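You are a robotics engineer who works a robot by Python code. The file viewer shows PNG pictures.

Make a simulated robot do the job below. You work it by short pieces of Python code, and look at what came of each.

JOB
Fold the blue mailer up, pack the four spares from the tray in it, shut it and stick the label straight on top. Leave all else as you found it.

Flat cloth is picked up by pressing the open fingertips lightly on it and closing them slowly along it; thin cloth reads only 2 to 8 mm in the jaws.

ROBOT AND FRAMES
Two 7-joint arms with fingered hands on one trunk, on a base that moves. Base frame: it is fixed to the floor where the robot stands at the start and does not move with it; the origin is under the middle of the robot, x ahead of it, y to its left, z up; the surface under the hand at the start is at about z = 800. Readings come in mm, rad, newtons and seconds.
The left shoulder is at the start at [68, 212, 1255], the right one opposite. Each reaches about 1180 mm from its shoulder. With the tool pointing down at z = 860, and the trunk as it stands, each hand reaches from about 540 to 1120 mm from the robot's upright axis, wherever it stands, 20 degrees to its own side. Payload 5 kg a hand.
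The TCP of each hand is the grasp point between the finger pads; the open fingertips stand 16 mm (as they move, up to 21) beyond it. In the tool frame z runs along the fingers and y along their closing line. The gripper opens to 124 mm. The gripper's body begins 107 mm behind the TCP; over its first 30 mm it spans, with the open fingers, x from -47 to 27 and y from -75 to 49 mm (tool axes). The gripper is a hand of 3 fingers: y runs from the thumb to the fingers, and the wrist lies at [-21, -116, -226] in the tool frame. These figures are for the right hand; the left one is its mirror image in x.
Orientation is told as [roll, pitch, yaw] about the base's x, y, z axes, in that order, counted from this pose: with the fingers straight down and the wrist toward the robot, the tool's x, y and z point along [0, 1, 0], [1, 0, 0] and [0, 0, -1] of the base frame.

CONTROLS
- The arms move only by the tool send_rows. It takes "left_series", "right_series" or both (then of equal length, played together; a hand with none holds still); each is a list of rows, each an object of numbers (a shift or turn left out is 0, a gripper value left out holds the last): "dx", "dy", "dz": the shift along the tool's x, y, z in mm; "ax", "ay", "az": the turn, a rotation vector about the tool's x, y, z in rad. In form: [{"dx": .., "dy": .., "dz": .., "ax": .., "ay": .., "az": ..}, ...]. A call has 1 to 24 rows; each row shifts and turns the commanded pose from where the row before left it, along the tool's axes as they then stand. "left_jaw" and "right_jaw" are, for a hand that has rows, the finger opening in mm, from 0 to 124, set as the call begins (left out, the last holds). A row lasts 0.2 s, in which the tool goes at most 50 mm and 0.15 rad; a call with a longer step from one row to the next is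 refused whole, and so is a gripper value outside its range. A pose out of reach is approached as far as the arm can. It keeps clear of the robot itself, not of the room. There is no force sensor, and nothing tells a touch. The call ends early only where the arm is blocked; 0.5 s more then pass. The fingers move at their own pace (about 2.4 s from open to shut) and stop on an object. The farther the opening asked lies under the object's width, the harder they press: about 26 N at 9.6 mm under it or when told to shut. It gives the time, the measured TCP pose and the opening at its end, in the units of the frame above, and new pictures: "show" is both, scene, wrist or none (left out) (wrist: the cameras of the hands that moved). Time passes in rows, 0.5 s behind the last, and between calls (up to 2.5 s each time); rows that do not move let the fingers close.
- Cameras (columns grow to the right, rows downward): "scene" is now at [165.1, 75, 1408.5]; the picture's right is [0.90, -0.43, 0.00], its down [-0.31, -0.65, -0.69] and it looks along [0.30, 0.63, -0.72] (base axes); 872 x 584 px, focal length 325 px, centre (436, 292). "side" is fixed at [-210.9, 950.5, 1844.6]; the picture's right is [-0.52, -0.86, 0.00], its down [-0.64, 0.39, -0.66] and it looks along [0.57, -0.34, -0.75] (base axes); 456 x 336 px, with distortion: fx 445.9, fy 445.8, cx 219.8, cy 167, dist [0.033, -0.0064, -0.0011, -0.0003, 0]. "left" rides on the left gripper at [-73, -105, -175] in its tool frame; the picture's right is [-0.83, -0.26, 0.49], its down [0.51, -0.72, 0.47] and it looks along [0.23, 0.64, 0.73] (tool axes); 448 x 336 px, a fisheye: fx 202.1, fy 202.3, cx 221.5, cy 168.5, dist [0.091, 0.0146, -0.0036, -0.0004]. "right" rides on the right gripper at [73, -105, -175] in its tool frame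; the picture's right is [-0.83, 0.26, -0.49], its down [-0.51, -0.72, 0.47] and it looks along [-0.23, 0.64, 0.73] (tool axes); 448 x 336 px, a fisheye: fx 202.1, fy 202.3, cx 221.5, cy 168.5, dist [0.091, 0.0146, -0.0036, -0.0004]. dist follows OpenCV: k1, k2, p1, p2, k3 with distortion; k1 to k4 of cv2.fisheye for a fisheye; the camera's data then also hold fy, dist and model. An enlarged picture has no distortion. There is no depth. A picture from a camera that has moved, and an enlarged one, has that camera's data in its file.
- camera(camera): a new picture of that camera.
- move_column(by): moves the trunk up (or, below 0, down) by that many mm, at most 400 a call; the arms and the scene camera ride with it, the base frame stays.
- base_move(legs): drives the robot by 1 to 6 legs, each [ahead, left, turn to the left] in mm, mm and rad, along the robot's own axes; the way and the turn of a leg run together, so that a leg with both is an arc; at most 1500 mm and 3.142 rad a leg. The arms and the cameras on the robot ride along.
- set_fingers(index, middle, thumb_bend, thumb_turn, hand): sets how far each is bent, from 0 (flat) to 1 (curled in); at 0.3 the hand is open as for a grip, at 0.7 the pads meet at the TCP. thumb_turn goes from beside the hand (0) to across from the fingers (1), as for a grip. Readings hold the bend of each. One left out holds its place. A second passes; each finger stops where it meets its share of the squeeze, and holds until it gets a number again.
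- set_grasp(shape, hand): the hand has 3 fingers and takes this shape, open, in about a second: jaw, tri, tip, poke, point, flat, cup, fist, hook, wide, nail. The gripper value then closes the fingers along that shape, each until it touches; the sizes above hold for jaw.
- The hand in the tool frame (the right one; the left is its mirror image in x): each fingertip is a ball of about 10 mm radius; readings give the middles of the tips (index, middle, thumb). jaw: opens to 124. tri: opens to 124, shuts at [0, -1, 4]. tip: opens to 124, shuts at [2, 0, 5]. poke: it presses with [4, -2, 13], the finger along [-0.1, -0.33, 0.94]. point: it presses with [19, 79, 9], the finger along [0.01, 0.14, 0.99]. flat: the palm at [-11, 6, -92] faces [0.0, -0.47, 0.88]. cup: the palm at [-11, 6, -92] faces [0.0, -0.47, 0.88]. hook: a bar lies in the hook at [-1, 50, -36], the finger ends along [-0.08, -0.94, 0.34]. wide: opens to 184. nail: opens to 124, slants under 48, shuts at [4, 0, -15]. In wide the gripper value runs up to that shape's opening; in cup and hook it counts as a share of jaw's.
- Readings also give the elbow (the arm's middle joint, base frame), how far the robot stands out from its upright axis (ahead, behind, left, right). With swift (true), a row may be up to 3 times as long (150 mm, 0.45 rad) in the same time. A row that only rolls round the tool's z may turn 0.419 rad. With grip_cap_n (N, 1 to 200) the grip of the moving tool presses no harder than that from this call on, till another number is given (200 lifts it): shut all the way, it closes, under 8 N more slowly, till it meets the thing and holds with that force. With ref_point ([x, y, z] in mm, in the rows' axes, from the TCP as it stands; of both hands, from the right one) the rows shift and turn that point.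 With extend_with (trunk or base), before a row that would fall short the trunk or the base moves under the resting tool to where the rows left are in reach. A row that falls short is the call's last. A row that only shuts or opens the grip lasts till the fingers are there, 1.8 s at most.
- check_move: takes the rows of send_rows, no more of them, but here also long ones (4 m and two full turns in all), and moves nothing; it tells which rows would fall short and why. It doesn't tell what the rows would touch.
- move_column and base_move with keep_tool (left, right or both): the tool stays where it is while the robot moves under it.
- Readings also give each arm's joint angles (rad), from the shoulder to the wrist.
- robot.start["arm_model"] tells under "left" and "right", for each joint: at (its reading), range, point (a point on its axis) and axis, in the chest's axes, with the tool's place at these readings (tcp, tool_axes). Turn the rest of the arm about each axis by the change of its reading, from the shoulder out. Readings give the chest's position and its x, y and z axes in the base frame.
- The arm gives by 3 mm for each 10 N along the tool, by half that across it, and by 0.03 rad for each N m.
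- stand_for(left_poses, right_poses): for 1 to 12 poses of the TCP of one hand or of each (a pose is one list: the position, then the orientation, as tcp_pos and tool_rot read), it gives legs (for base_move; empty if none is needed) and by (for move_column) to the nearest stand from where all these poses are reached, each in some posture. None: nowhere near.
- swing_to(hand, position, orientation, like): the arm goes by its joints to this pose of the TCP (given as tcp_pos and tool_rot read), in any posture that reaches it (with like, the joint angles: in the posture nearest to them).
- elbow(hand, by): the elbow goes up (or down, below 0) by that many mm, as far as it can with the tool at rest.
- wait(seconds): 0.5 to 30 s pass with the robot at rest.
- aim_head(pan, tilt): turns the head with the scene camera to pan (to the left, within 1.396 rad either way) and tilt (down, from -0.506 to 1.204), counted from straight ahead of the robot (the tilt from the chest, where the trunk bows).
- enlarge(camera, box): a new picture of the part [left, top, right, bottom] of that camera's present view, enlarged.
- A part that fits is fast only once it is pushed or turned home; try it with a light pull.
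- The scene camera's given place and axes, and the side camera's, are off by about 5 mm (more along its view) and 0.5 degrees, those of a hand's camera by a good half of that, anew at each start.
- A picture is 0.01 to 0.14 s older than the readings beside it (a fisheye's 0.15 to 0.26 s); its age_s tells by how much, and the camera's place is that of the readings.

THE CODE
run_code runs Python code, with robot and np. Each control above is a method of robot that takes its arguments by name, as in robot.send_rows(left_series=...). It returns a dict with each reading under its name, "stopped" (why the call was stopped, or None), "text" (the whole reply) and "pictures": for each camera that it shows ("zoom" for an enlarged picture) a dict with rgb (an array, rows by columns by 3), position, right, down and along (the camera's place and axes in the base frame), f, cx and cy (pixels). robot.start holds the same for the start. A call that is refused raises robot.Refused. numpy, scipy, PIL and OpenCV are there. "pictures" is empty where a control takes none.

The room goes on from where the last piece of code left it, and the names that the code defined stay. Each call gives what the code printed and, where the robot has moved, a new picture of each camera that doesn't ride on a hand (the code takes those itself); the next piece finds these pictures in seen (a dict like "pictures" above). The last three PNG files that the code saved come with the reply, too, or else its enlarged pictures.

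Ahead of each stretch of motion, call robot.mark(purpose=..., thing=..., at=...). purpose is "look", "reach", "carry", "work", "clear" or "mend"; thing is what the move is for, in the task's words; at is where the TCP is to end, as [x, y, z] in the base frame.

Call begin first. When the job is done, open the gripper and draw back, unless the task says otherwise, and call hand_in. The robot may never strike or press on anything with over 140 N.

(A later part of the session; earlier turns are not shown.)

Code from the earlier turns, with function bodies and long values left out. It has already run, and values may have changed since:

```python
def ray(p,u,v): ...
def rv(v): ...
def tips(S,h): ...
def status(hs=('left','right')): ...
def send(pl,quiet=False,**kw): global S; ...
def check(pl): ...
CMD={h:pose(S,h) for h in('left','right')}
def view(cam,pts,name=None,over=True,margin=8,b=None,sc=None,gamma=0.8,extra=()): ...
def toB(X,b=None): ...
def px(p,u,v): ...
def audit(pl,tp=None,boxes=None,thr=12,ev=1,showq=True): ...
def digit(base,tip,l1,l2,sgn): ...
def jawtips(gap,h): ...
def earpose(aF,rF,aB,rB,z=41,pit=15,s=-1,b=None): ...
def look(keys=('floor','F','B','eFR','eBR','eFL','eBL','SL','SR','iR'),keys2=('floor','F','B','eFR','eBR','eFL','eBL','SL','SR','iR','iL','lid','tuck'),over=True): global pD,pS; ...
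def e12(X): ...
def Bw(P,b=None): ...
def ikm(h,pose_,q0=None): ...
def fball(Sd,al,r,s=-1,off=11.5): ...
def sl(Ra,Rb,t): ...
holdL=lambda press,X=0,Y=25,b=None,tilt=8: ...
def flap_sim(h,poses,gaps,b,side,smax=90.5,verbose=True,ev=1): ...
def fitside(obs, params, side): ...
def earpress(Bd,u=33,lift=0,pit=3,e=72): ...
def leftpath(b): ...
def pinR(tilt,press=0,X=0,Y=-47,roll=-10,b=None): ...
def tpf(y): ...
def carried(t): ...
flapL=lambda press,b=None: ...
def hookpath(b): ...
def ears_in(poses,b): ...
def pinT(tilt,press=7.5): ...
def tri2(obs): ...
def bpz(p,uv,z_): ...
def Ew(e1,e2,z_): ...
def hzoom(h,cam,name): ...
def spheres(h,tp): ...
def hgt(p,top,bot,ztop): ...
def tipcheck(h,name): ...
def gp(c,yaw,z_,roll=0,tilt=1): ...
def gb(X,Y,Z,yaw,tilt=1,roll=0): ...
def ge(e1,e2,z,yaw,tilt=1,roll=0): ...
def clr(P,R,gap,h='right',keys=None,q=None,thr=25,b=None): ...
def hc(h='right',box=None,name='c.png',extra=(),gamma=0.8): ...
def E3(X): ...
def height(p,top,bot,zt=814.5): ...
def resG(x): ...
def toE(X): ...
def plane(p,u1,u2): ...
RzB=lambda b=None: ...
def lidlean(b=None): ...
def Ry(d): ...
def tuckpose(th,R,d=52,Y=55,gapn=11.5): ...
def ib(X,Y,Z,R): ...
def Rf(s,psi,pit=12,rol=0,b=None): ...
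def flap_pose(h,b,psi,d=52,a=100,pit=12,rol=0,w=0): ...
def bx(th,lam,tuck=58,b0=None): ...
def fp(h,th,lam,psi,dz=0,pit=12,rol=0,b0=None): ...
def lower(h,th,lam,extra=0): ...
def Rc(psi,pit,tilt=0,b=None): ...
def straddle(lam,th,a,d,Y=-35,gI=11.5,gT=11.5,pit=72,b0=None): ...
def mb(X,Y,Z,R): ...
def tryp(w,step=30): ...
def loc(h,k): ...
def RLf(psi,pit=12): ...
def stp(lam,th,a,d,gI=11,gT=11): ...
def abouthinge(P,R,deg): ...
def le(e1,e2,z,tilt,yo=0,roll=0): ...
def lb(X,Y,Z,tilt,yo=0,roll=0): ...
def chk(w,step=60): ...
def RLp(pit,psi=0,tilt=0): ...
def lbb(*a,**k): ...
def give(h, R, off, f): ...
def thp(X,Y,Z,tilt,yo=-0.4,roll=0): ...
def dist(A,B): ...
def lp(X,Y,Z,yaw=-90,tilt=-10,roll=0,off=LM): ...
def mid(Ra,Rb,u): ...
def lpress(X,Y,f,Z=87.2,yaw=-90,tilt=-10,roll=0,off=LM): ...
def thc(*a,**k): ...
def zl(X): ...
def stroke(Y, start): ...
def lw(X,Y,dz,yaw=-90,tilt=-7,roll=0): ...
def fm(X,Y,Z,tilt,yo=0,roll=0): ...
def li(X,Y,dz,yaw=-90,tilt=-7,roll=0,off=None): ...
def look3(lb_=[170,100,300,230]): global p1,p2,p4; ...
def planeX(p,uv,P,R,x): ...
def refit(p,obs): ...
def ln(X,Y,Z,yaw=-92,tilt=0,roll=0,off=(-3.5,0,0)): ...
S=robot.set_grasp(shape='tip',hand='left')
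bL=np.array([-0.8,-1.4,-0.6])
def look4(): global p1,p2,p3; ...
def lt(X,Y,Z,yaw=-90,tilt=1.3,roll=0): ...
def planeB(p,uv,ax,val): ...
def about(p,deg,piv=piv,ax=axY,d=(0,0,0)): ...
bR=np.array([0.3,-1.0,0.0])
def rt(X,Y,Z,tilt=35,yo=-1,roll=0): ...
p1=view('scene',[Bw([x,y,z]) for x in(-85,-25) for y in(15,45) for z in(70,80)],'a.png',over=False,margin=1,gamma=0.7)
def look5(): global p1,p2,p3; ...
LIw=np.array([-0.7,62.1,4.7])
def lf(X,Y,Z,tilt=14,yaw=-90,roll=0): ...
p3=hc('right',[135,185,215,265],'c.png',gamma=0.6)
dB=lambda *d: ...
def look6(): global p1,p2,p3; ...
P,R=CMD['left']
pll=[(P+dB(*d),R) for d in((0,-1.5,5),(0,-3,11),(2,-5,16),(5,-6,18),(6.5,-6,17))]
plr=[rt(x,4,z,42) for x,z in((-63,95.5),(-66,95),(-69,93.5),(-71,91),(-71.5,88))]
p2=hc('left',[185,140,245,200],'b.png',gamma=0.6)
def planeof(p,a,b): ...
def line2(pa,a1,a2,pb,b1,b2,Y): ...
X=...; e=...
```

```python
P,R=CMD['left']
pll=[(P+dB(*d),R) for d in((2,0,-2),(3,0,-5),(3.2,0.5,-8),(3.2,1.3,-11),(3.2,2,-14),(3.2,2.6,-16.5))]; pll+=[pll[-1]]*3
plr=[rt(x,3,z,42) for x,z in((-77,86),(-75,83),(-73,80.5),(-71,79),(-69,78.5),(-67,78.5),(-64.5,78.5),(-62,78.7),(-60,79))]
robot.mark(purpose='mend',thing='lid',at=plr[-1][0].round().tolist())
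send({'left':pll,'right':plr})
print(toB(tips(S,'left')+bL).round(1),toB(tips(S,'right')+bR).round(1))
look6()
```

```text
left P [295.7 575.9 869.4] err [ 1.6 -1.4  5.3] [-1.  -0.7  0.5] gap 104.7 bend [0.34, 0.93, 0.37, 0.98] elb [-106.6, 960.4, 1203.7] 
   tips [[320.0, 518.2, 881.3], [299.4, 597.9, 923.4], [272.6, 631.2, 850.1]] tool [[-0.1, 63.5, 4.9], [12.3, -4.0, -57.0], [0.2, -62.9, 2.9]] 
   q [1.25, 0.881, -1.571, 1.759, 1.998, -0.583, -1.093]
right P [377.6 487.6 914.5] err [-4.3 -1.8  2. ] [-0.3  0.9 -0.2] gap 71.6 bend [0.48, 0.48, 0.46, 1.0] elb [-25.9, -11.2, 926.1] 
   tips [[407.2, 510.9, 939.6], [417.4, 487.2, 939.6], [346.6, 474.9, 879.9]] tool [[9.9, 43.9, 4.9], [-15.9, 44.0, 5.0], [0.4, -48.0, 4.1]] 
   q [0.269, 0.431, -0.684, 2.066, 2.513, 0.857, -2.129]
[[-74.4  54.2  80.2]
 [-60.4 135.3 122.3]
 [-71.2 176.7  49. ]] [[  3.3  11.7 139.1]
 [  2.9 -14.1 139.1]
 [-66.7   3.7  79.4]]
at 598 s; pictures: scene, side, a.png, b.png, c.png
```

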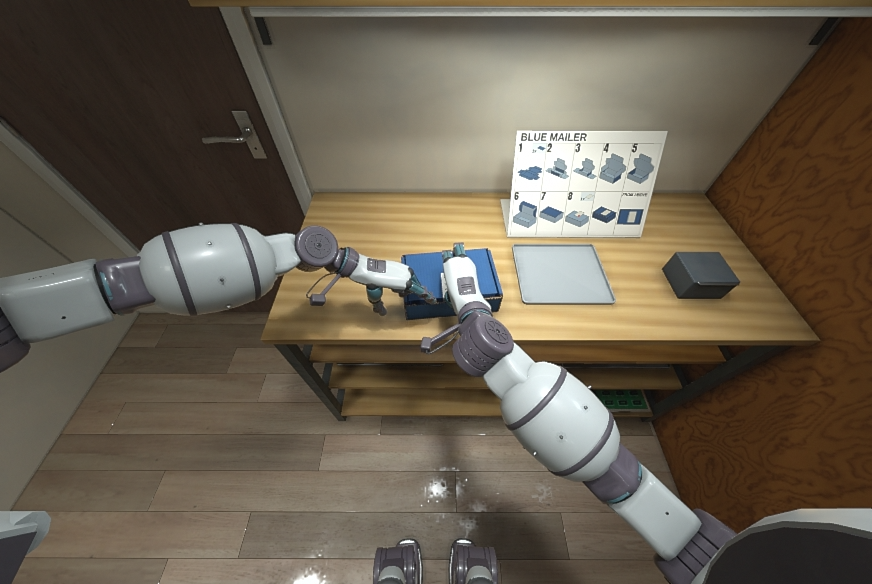

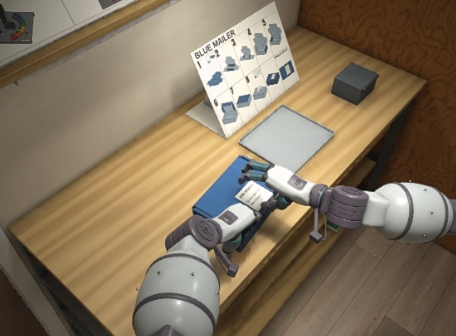

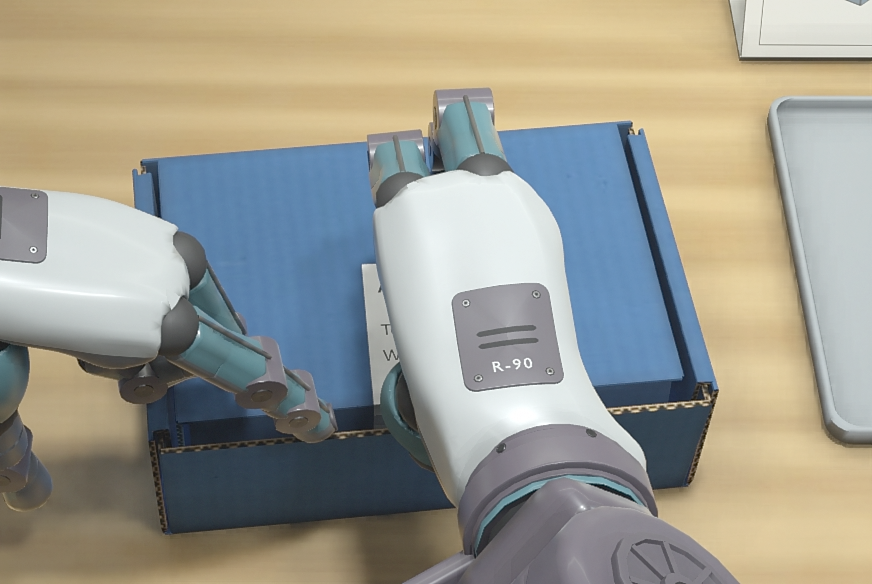

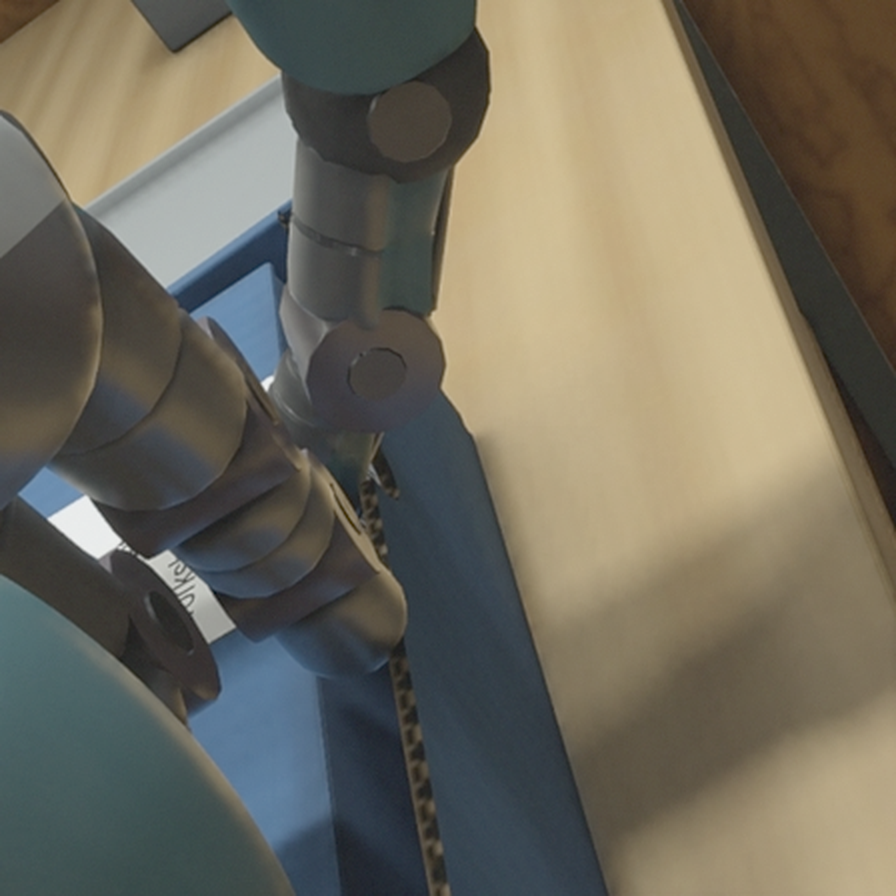

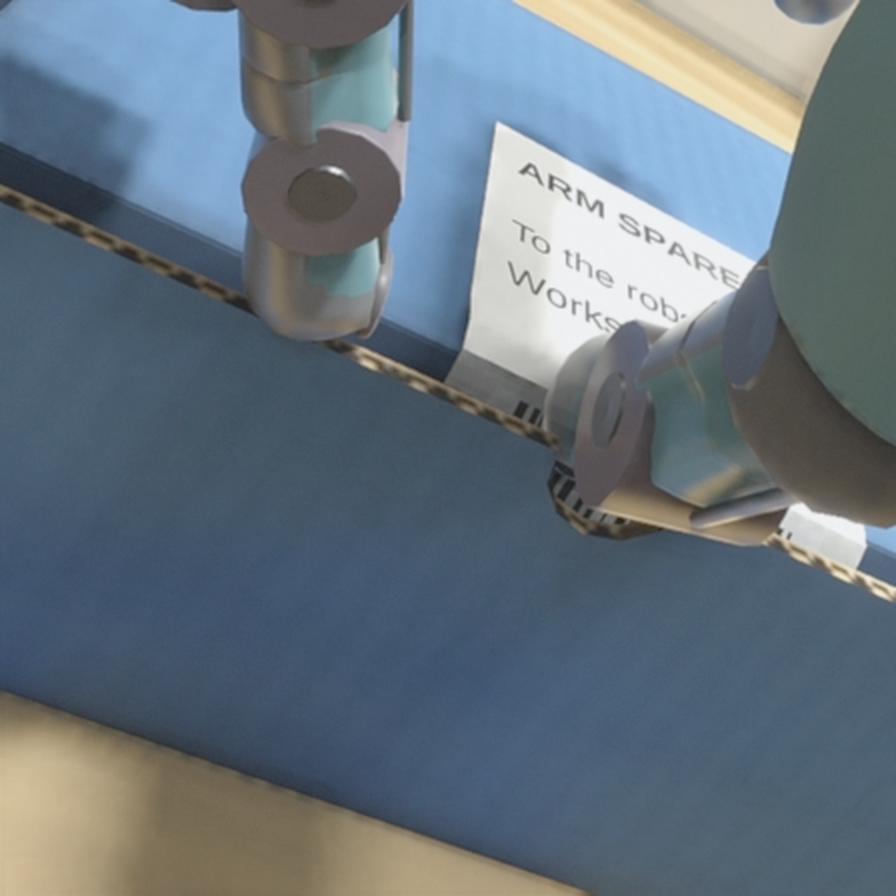

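```python
P,R=CMD['left']; L1_=(P+dB(-0.5,0.7,-3),R)
plr=[rt(-58.5,3,79,42)]+[rt(-58+0.1*d,3,79+d,42) for d in(1.5,3.5,6,8.5,11,13)]
robot.mark(purpose='mend',thing='lid',at=plr[-1][0].round().tolist())
send({'left':[L1_]*len(plr),'right':plr})
print(toB(tips(S,'left')+bL).round(1),toB(tips(S,'right')+bR).round(1))
look6()
```

```text
left P [296.8 576.1 868.5] err [ 3.5 -1.6  7.4] [-1.5 -1.   0.8] gap 102.8 bend [0.35, 0.93, 0.37, 0.98] elb [-107.6, 960.6, 1204.3] 
   tips [[322.1, 519.5, 882.6], [300.2, 598.6, 922.3], [273.5, 631.1, 848.6]] tool [[0.9, 63.5, 3.3], [12.3, -4.0, -57.0], [0.2, -62.9, 2.9]] 
   q [1.239, 0.883, -1.564, 1.758, 2.005, -0.574, -1.101]
right P [381.8 490.  923.8] err [-3.1 -0.8 -1.7] [-0.2  0.6 -0.2] gap 68.5 bend [0.48, 0.48, 0.49, 1.0] elb [-26.7, -8.0, 925.0] 
   tips [[411.2, 513.2, 949.1], [421.5, 489.5, 949.1], [352.0, 477.3, 891.9]] tool [[9.9, 43.9, 4.9], [-15.9, 44.0, 5.0], [-0.1, -45.4, 2.5]] 
   q [0.278, 0.426, -0.679, 2.073, 2.529, 0.867, -2.15]
[[-71.9  54.5  81.5]
 [-59.4 135.7 121.2]
 [-70.4 176.2  47.5]] [[  8.   12.1 148.6]
 [  7.6 -13.7 148.6]
 [-60.8   3.6  91.4]]
at 600 s; pictures: scene, side, a.png, b.png, c.png
```

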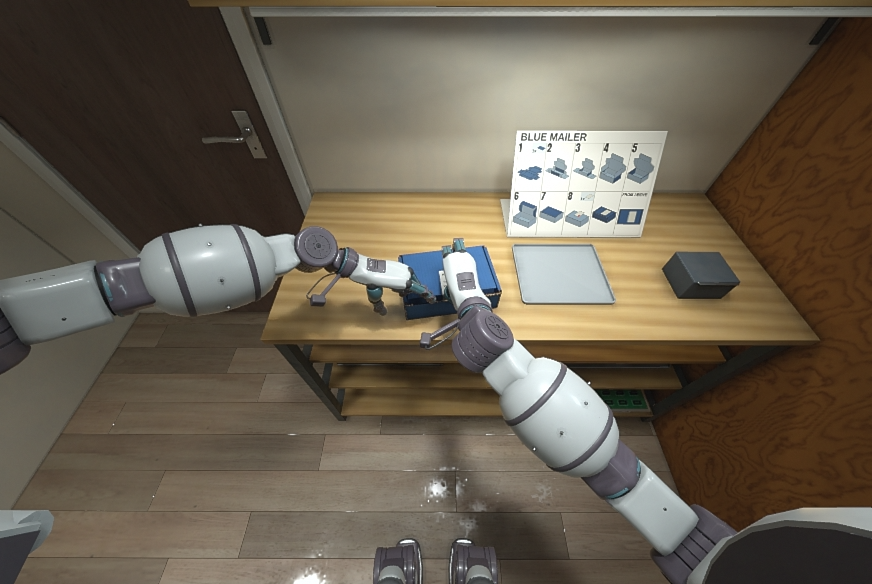

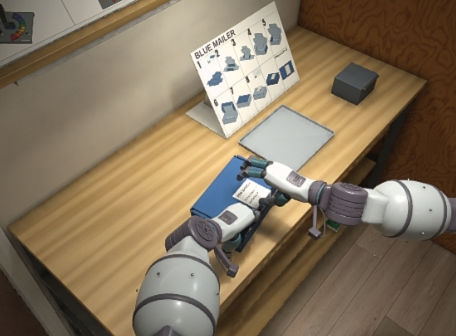

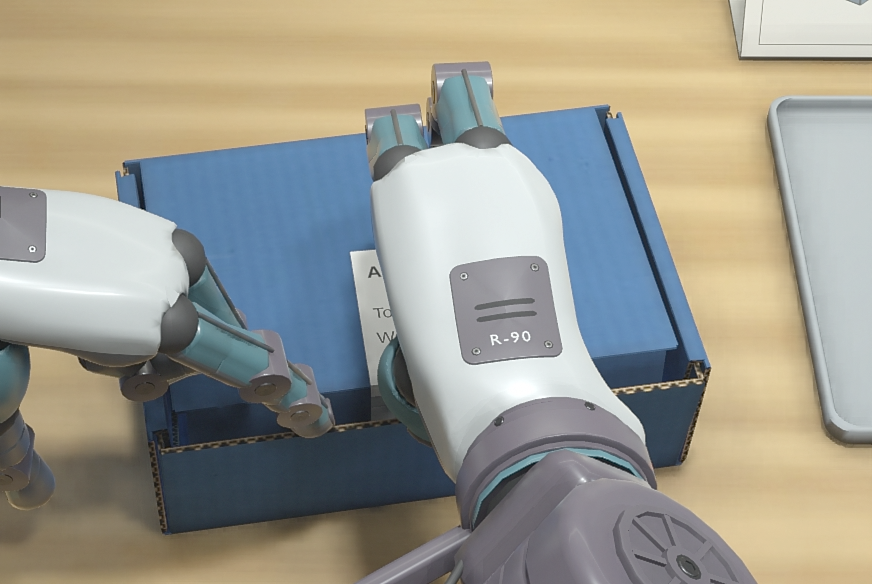

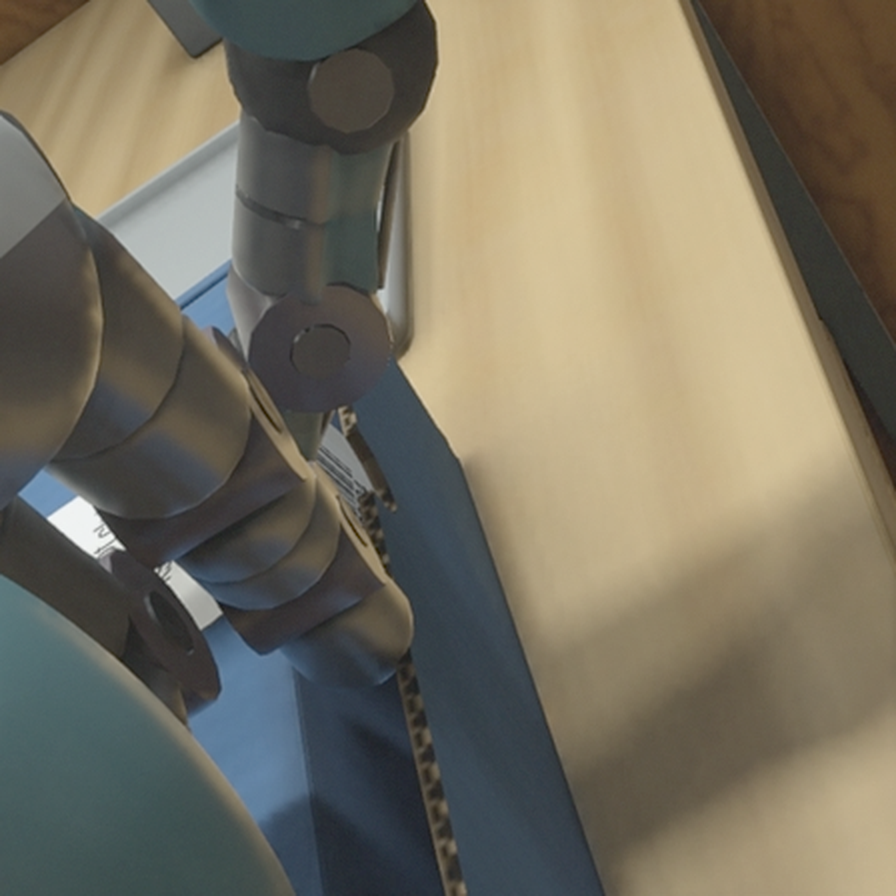

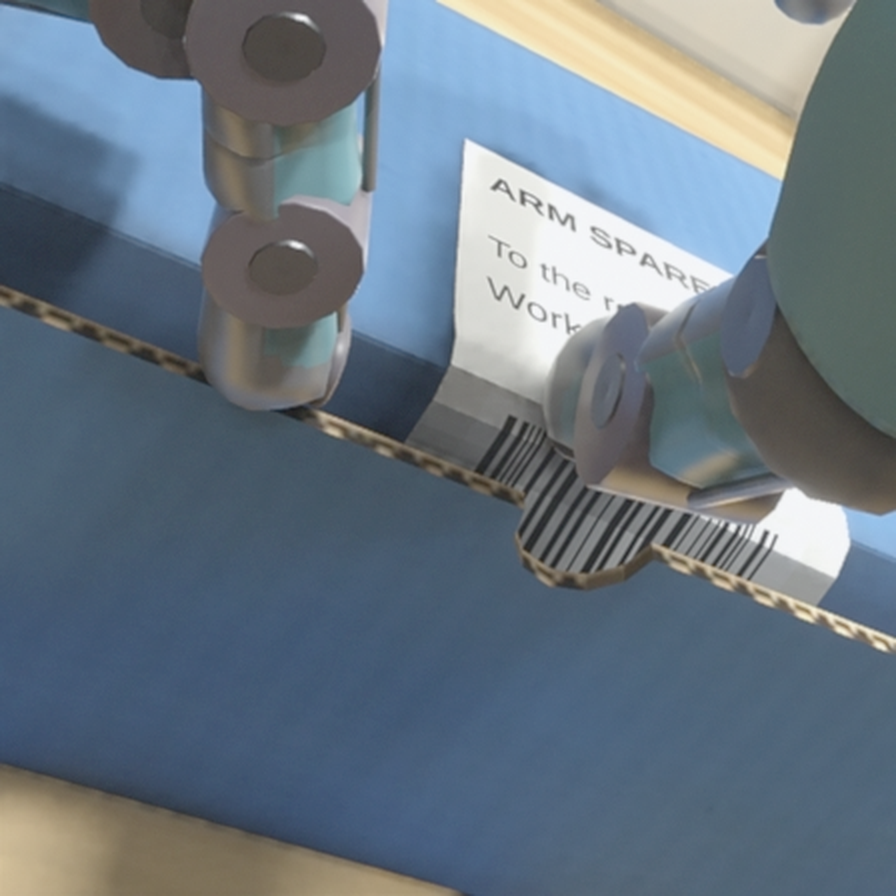

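```python
P,R=CMD['left']; L1_=(P+dB(0,0.5,-2),R)
def arcp(h,ex=0): return rt(-56.7+(152-np.sqrt(152**2-h*h))-0.33+ex,3.3,82+h,42)
plr=[arcp(h,e) for h,e in((12,0.2),(15,0.4),(19,0.6),(23,0.8),(26,0.9),(28,1.0))]
robot.mark(purpose='mend',thing='lid',at=plr[-1][0].round().tolist())
send({'left':[L1_]*len(plr),'right':plr})
print(toB(tips(S,'left')+bL).round(1),toB(tips(S,'right')+bR).round(1))
look6()
```

```text
left P [297.  576.4 868.2] err [ 3.9 -1.7  9.1] [-1.8 -1.2  1. ] gap 103.1 bend [0.35, 0.93, 0.37, 0.98] elb [-106.1, 960.8, 1201.7] 
   tips [[322.3, 519.0, 881.0], [300.1, 599.2, 921.9], [273.6, 631.2, 848.0]] tool [[0.4, 63.8, 5.1], [12.3, -4.0, -57.0], [0.2, -62.9, 2.9]] 
   q [1.234, 0.883, -1.56, 1.756, 2.009, -0.571, -1.107]
right P [383.6 491.2 942.5] err [-4.2 -1.2 -1. ] [-0.4  0.8 -0.2] gap 69.1 bend [0.48, 0.48, 0.48, 1.0] elb [-11.3, -4.8, 929.6] 
   tips [[413.1, 514.5, 967.7], [423.4, 490.9, 967.6], [353.3, 477.2, 908.8]] tool [[9.9, 43.9, 4.9], [-15.9, 44.0, 5.0], [-1.0, -47.3, 3.5]] 
   q [0.307, 0.433, -0.684, 2.101, 2.574, 0.906, -2.18]
[[-72.   54.   79.9]
 [-59.2 136.2 120.8]
 [-70.3 176.3  46.9]] [[ 10.2  12.5 167.2]
 [  9.8 -13.3 167.1]
 [-59.7   3.1 108.3]]
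at 602 s; pictures: scene, side, a.png, b.png, c.png
```

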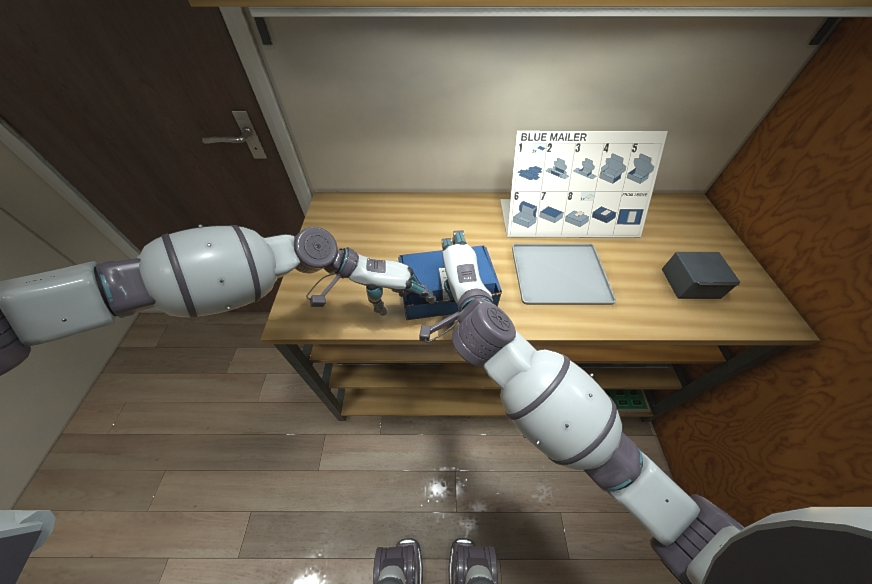

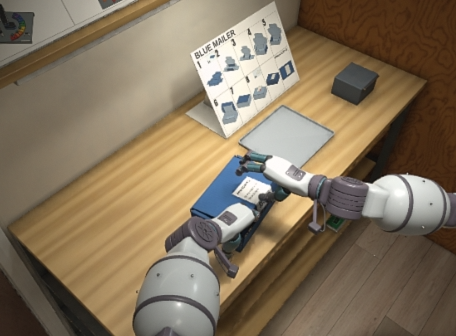

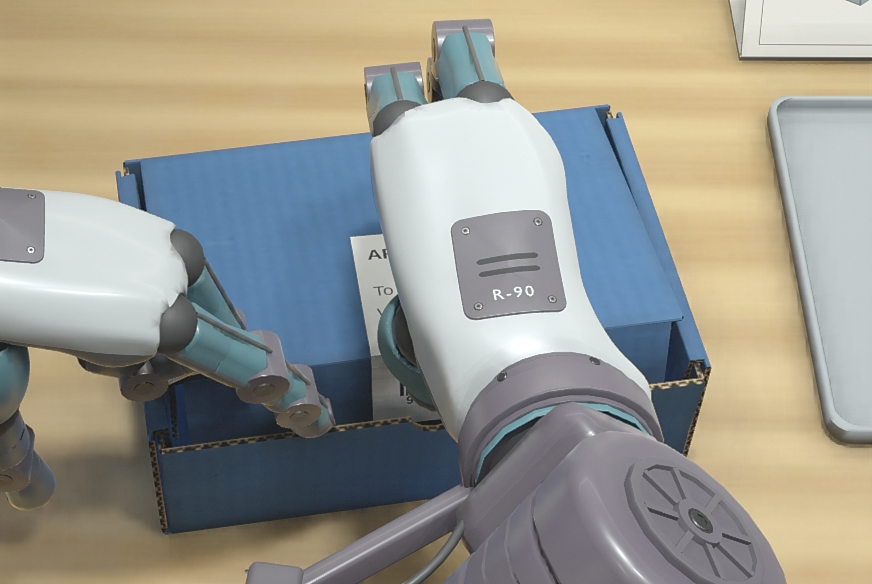

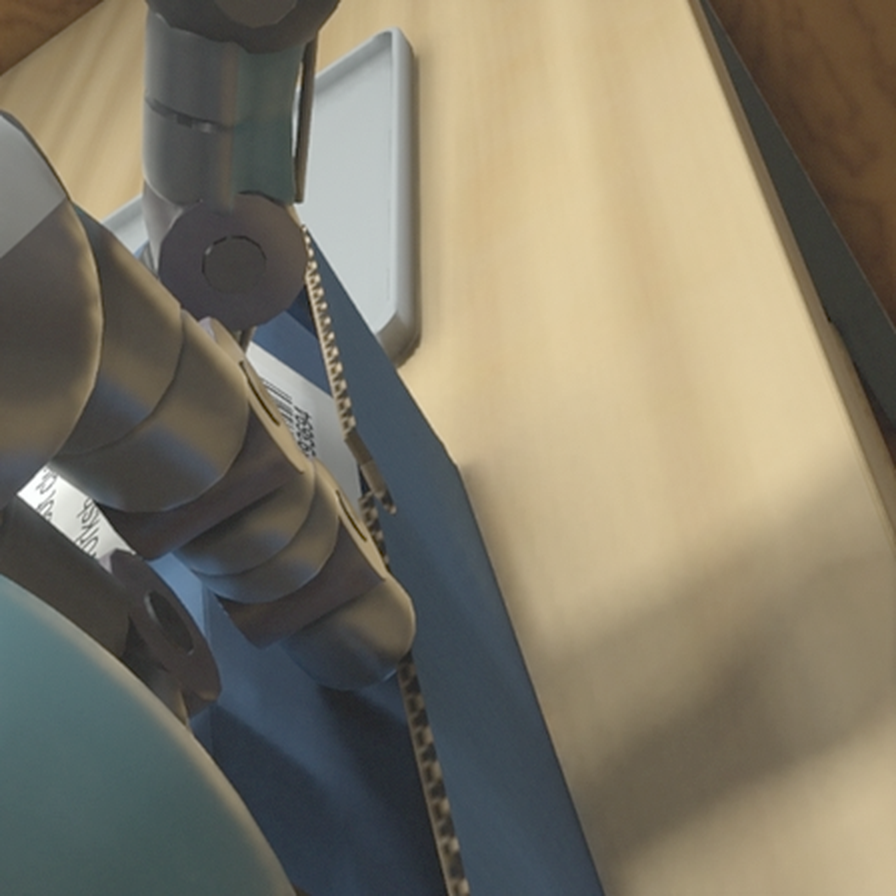

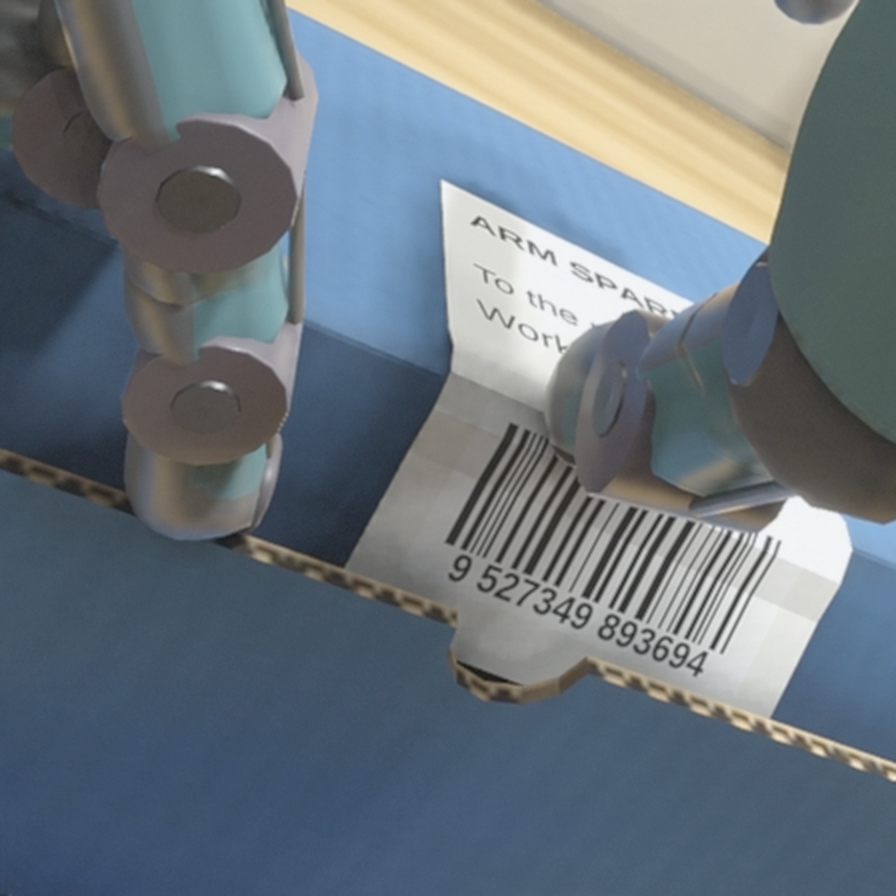

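```python
p3=hc('right',[80,150,200,270],'c.png',gamma=0.6)
p1=view('scene',[Bw([x,y,z]) for x in(-90,-30) for y in(20,150) for z in(70,140)],'a.png',over=False,margin=2,gamma=0.6)
p2=hc('left',[150,130,230,210],'b.png',gamma=0.5)
```

```text
at 602 s; pictures: c.png, a.png, b.png
```

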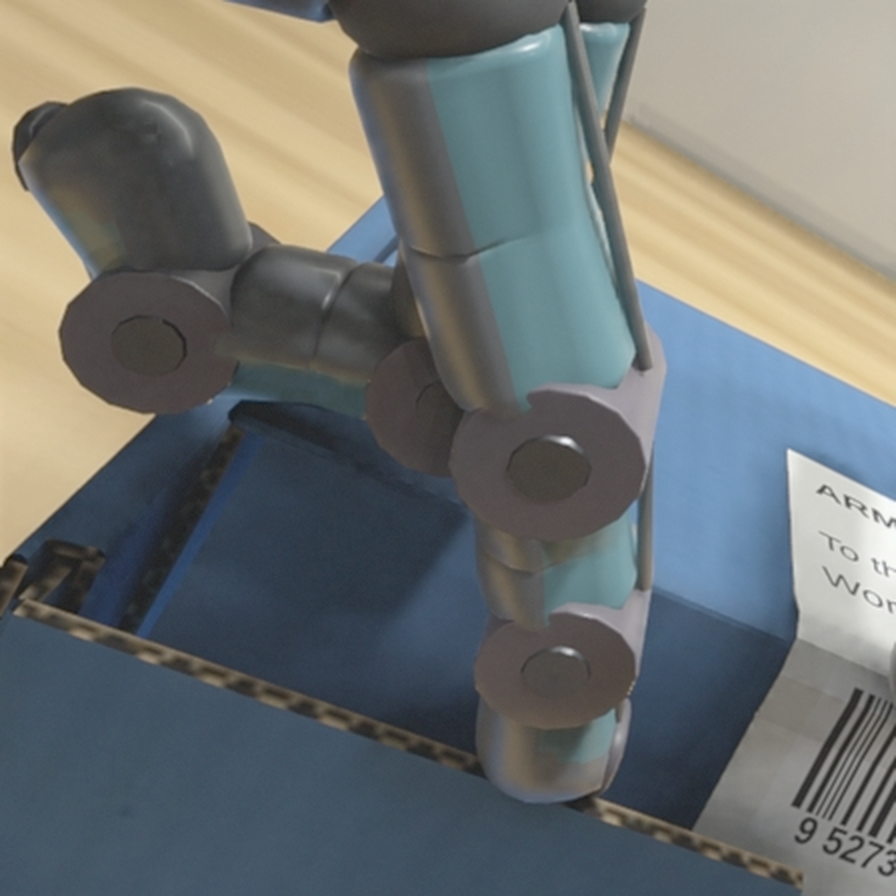

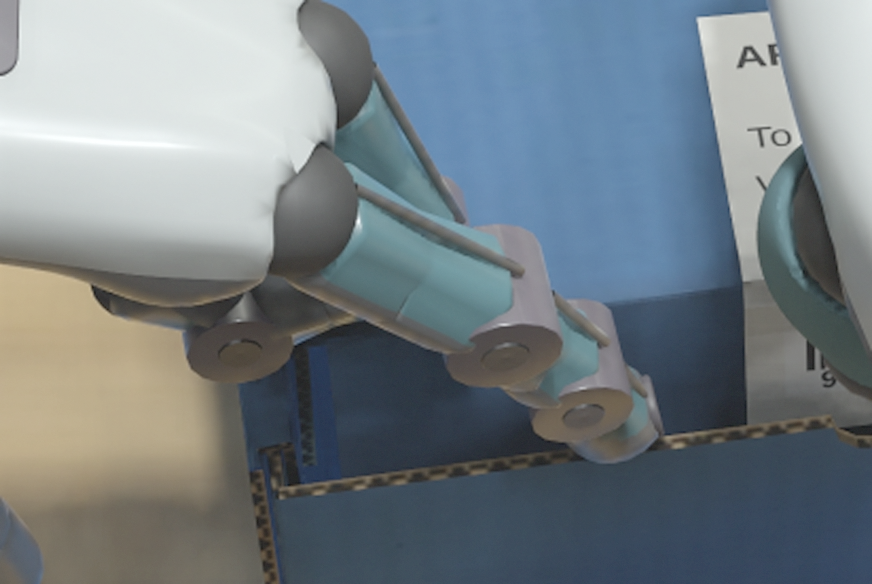

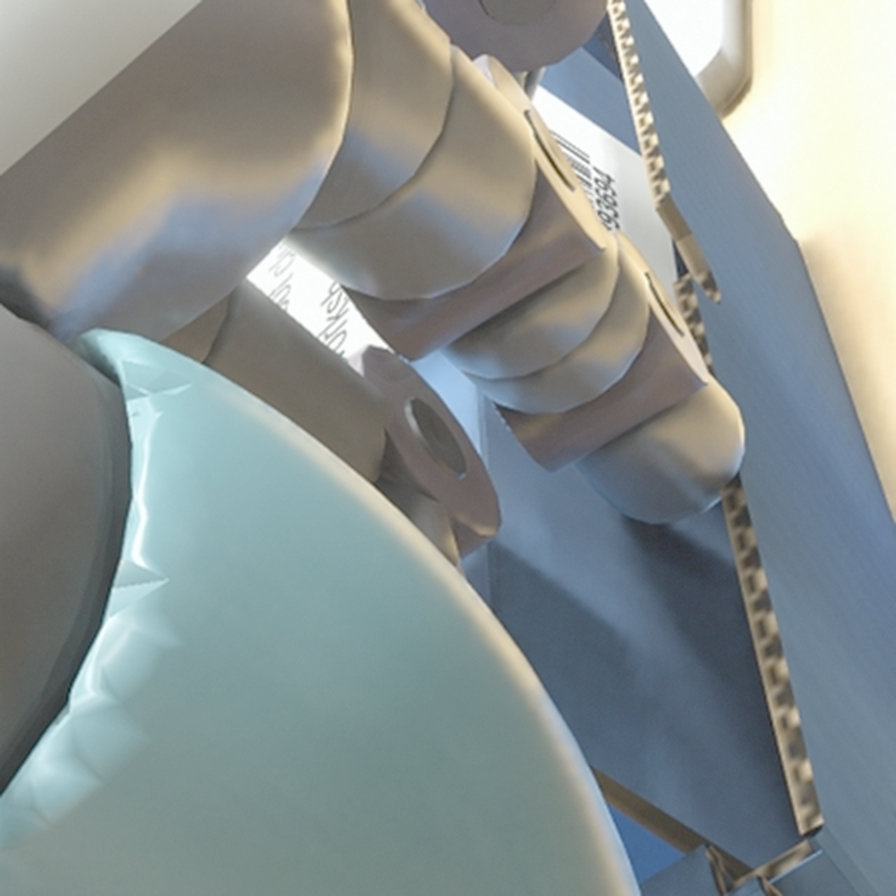

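```python
P,R=CMD['left']; pv=P+R@LIw-[0,0,10]; axW=RzB()@rv([0,0,np.radians(3)])@np.array([0,1.,0])
pll=[about((P,R),-a,pv,axW) for a in(2,6,11,16,20,22)]
pl={'left':pll}; check(pl); audit(pl,thr=-100)
robot.mark(purpose='mend',thing='lid',at=pll[-1][0].round().tolist())
send(pl); status(('right',))
print(toB(tips(S,'left')+bL).round(1),toB(tips(S,'right')+bR).round(1))
look6(); p3=hc('right',[90,170,250,330],'c.png',gamma=0.6)
```

```text
6 rows: every row is in reach
left fingertips at the last pose, as now bent (base frame): [[314.0, 519.0, 868.0], [278.0, 589.0, 916.0], [275.0, 637.0, 846.0]]
left q end [ 1.3   0.93 -1.73  1.93  1.33 -0.29 -0.75] min margin 0.58 j 4 elb [-125.  973. 1226.]
left P [293.4 577.1 860.2] err [ 0.5 -0.9 -1.1] [-0.1 -0.3 -0.2] gap 104.2 bend [0.36, 0.93, 0.37, 0.98] elb [-123.4, 974.3, 1221.7] 
   tips [[312.7, 518.5, 867.9], [279.1, 588.7, 916.3], [276.4, 635.8, 845.2]] tool [[-0.9, 62.0, 4.7], [12.9, -3.9, -57.5], [0.2, -62.9, 2.9]] 
   q [1.299, 0.937, -1.724, 1.936, 1.323, -0.288, -0.744]
right P [387.4 491.8 943.3] err [-0.4 -0.6 -0.2] [-0.   0.  -0.1] gap 71.3 bend [0.48, 0.48, 0.46, 1.0] elb [-13.8, -6.3, 930.1] 
   tips [[416.5, 515.0, 969.0], [426.8, 491.3, 969.0], [357.6, 478.0, 909.1]] tool [[9.9, 43.9, 4.9], [-15.9, 44.0, 5.0], [-1.0, -47.3, 3.5]] 
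   q [0.305, 0.431, -0.679, 2.094, 2.553, 0.892, -2.169]
[[-80.9  57.5  66.8]
 [-82.7 135.2 115.2]
 [-65.8 179.4  44.1]] [[ 13.5  11.6 168.5]
 [ 13.2 -14.2 168.5]
 [-55.4   2.  108.6]]
at 604 s; pictures: scene, side, a.png, b.png, c.png
```

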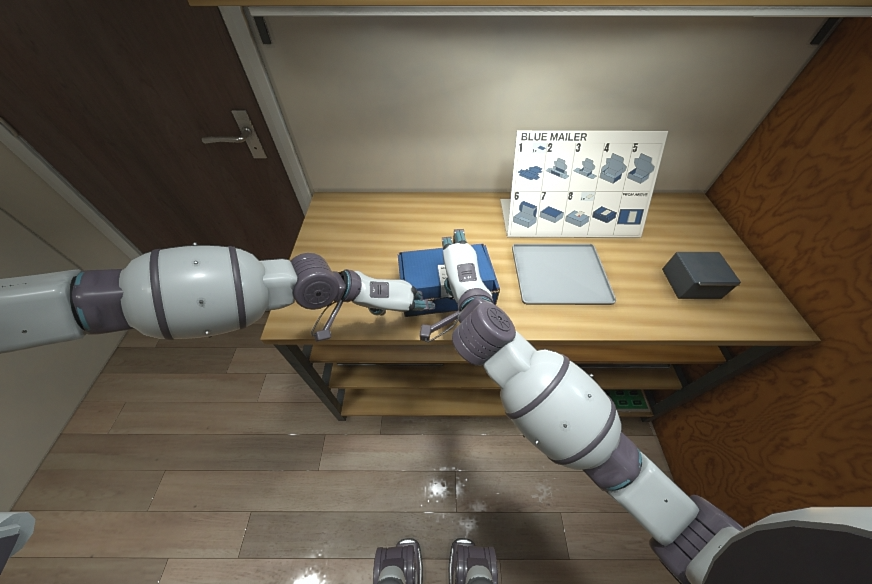

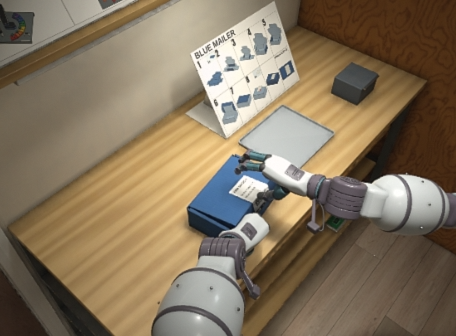

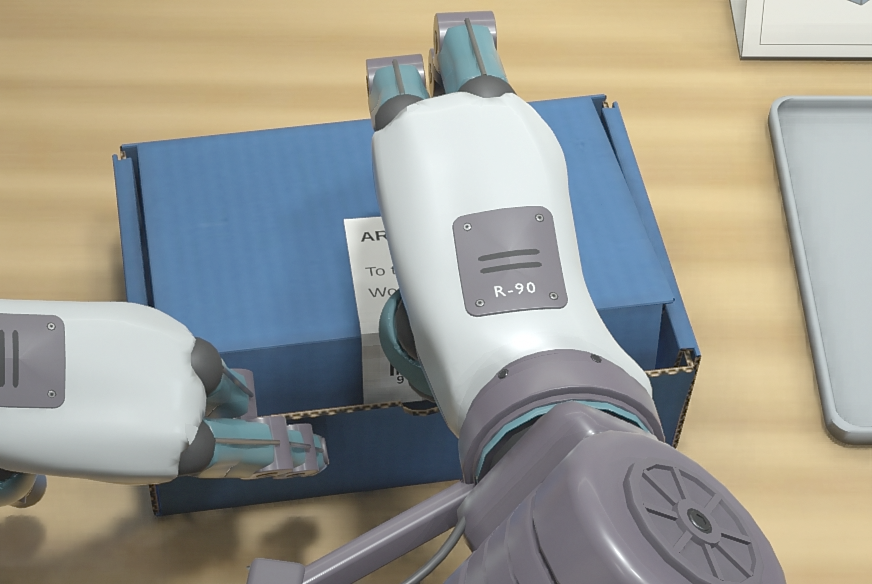

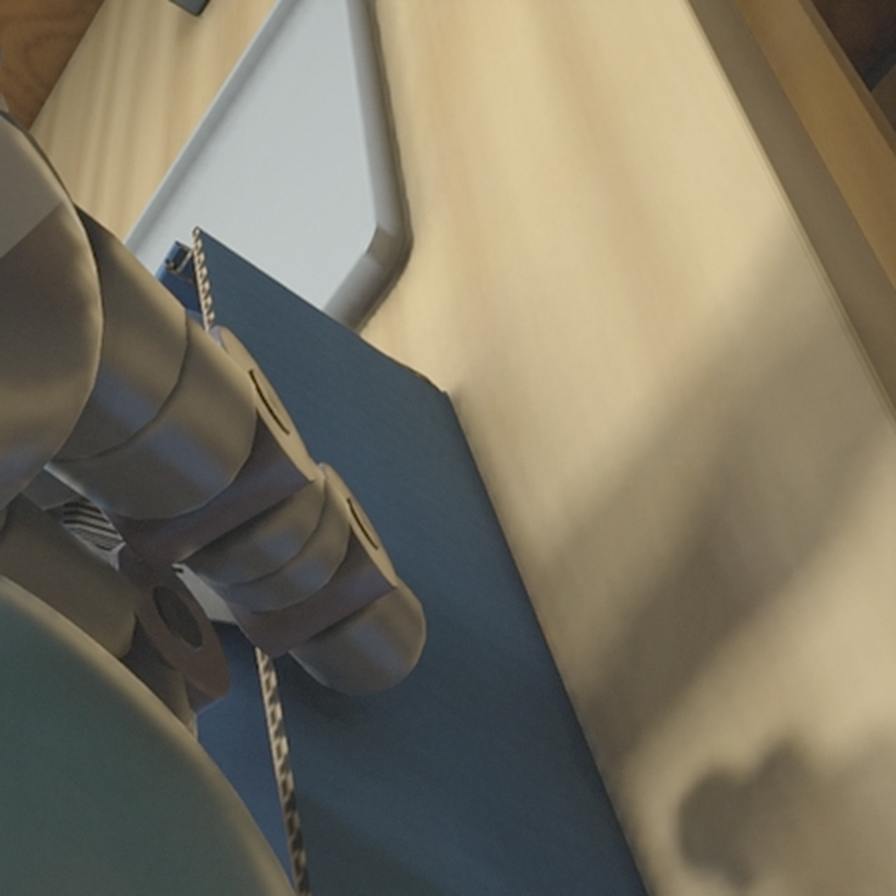

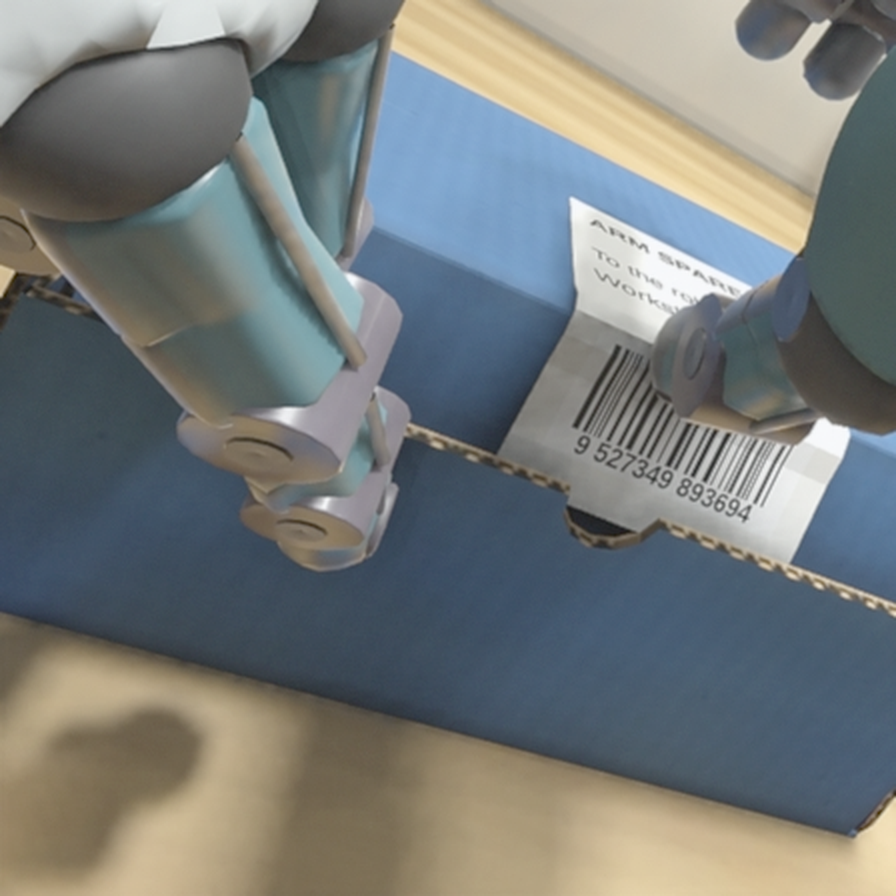

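```python
refit(p1,{'BLs':(112,156),'BRs':(617,102),'FRs':(701,358),'FLb':(157,515)})
print('wall r/l',line2(p2,(262,655),(303,890),p3,(408,428),(565,485),50).round(1))
print('bottom r/l',line2(p3,(0,612),(440,730),p2,(450,400),(640,850),50).round(1))
X,e=tri2([(p2,(362,630)),(p3,(325,527))]); print('ball',toB(X).round(1),e,(toB(tips(S,'left')+bL)[0]).round(1))
for nm,a,b in(('foldL',(360,334),(577,311)),('farL',(344,218),(570,197))):
    X,e=tri2([(p1,a),(p3,b)]); print(nm,toB(X).round(1),round(e,1),planeB(p3,b,1,27 if nm=='foldL' else 22.5).round(1))
print('wall scene',toB(bpz(p1,(340,410),877)).round(1),'notchL',planeB(p3,(567,488),0,-80).round(1),'notchR',planeB(p3,(662,522),0,-80).round(1),'end',planeB(p3,(600,517),0,-77).round(1))
print(toB(tips(S,'right')+bR).round(1))
```

```text
BOX [421.1 510. ] 26.39 res 1.2
wall r/l [-105.5   50.    94.6]
bottom r/l [-81.3  50.    6.4]
ball [-93.3  56.6  62.4] 2.3899361021893295 [-94.6  54.9  66.8]
foldL [-57.3  26.1  96.9] 0.6 [-61.5  27.   99.2]
farL [19.4 22.  85.3] 0.1 [17.5 22.5 86.2]
wall scene [-80.6  38.8  76.5] notchL [-80.   13.4  72.3] notchR [-80.  -10.3  72.5] end [-77.    1.4  65.8]
[[ -2.    5.5 168.5]
 [ -3.3 -20.2 168.5]
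 [-71.2  -1.5 108.6]]
at 604 s; pictures: none, as the robot has not moved
```

```python
print('wall L',planeB(p2,(262,655),2,72.3).round(1),planeB(p2,(303,890),2,72.3).round(1),'wall R',planeB(p3,(408,428),2,72.3).round(1))
Rl_=CMD['left'][1]
def lq(X,Y,Z,R=None): R=Rl_ if R is None else R; return (Bw([X,Y,Z])-R@LIw-bL,R)
pll=[lq(*p) for p in((-94.5,55,76),(-92,54,86),(-85,53,91),(-78.5,52,90),(-77,52,85),(-77,52.5,80),(-77,53.5,76),(-77,54.5,72.5))]; pll+=[pll[-1]]*3
plr=[CMD['right']]*3+[rt(x,2,z,42) for x,z in((-70,109),(-68.5,108.5),(-67,108.2),(-65.5,108),(-64,108),(-62,108),(-59.5,108.2),(-57.5,108.6))]
pl={'left':pll,'right':plr}; audit(pl,thr=-100)
robot.mark(purpose='mend',thing='lid',at=plr[-1][0].round().tolist())
send(pl)
print(toB(tips(S,'left')+bL).round(1),toB(tips(S,'right')+bR).round(1))
look6(); p3=hc('right',[90,170,250,330],'c.png',gamma=0.6)
```

```text
wall L [-78.1  51.1  72.3] [-78.5 102.7  72.3] wall R [-79.5  49.7  72.3]
1 hands 40 index/thumb
2 hands 37 index/thumb
3 hands 33 index/thumb
4 hands 35 index/thumb
5 hands 37 index/thumb
6 hands 40 index/thumb
left q end [ 1.33  0.92 -1.73  1.9   1.42 -0.3  -0.82] min margin 0.56 j 4 elb [-115.  972. 1230.]
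right q end [ 0.34  0.44 -0.69  2.07  2.59  0.85 -2.17] min margin 0.27 j 5 elb [ -0.  -7. 934.]
left P [310.9 584.1 869.4] err [ 1.9 -0.5  3.3] [-1.3 -0.9  0.5] gap 105.1 bend [0.34, 0.93, 0.37, 0.98] elb [-120.9, 970.8, 1226.7] 
   tips [[333.3, 524.8, 879.5], [295.8, 596.6, 925.1], [293.4, 642.3, 853.0]] tool [[1.2, 64.0, 4.9], [12.9, -3.9, -57.5], [0.2, -62.9, 2.9]] 
   q [1.312, 0.93, -1.714, 1.902, 1.454, -0.272, -0.85]
right P [393.6 498.  942.2] err [-3.2 -2.7  0.1] [-0.3  0.9 -0.2] gap 73.4 bend [0.48, 0.48, 0.45, 0.99] elb [2.7, -8.4, 934.0] 
   tips [[422.3, 522.4, 967.3], [433.4, 499.1, 967.3], [361.2, 482.0, 905.4]] tool [[9.9, 43.9, 4.9], [-15.9, 44.0, 5.0], [-0.7, -51.4, 4.0]] 
   q [0.339, 0.447, -0.695, 2.075, 2.613, 0.876, -2.182]
[[-73.4  51.4  78.4]
 [-75.  132.4 124. ]
 [-56.9 174.4  51.9]] [[  6.4   9.6 166.8]
 [  6.  -16.2 166.8]
 [-66.3   0.5 104.9]]
at 607 s; pictures: scene, side, a.png, b.png, c.png
```

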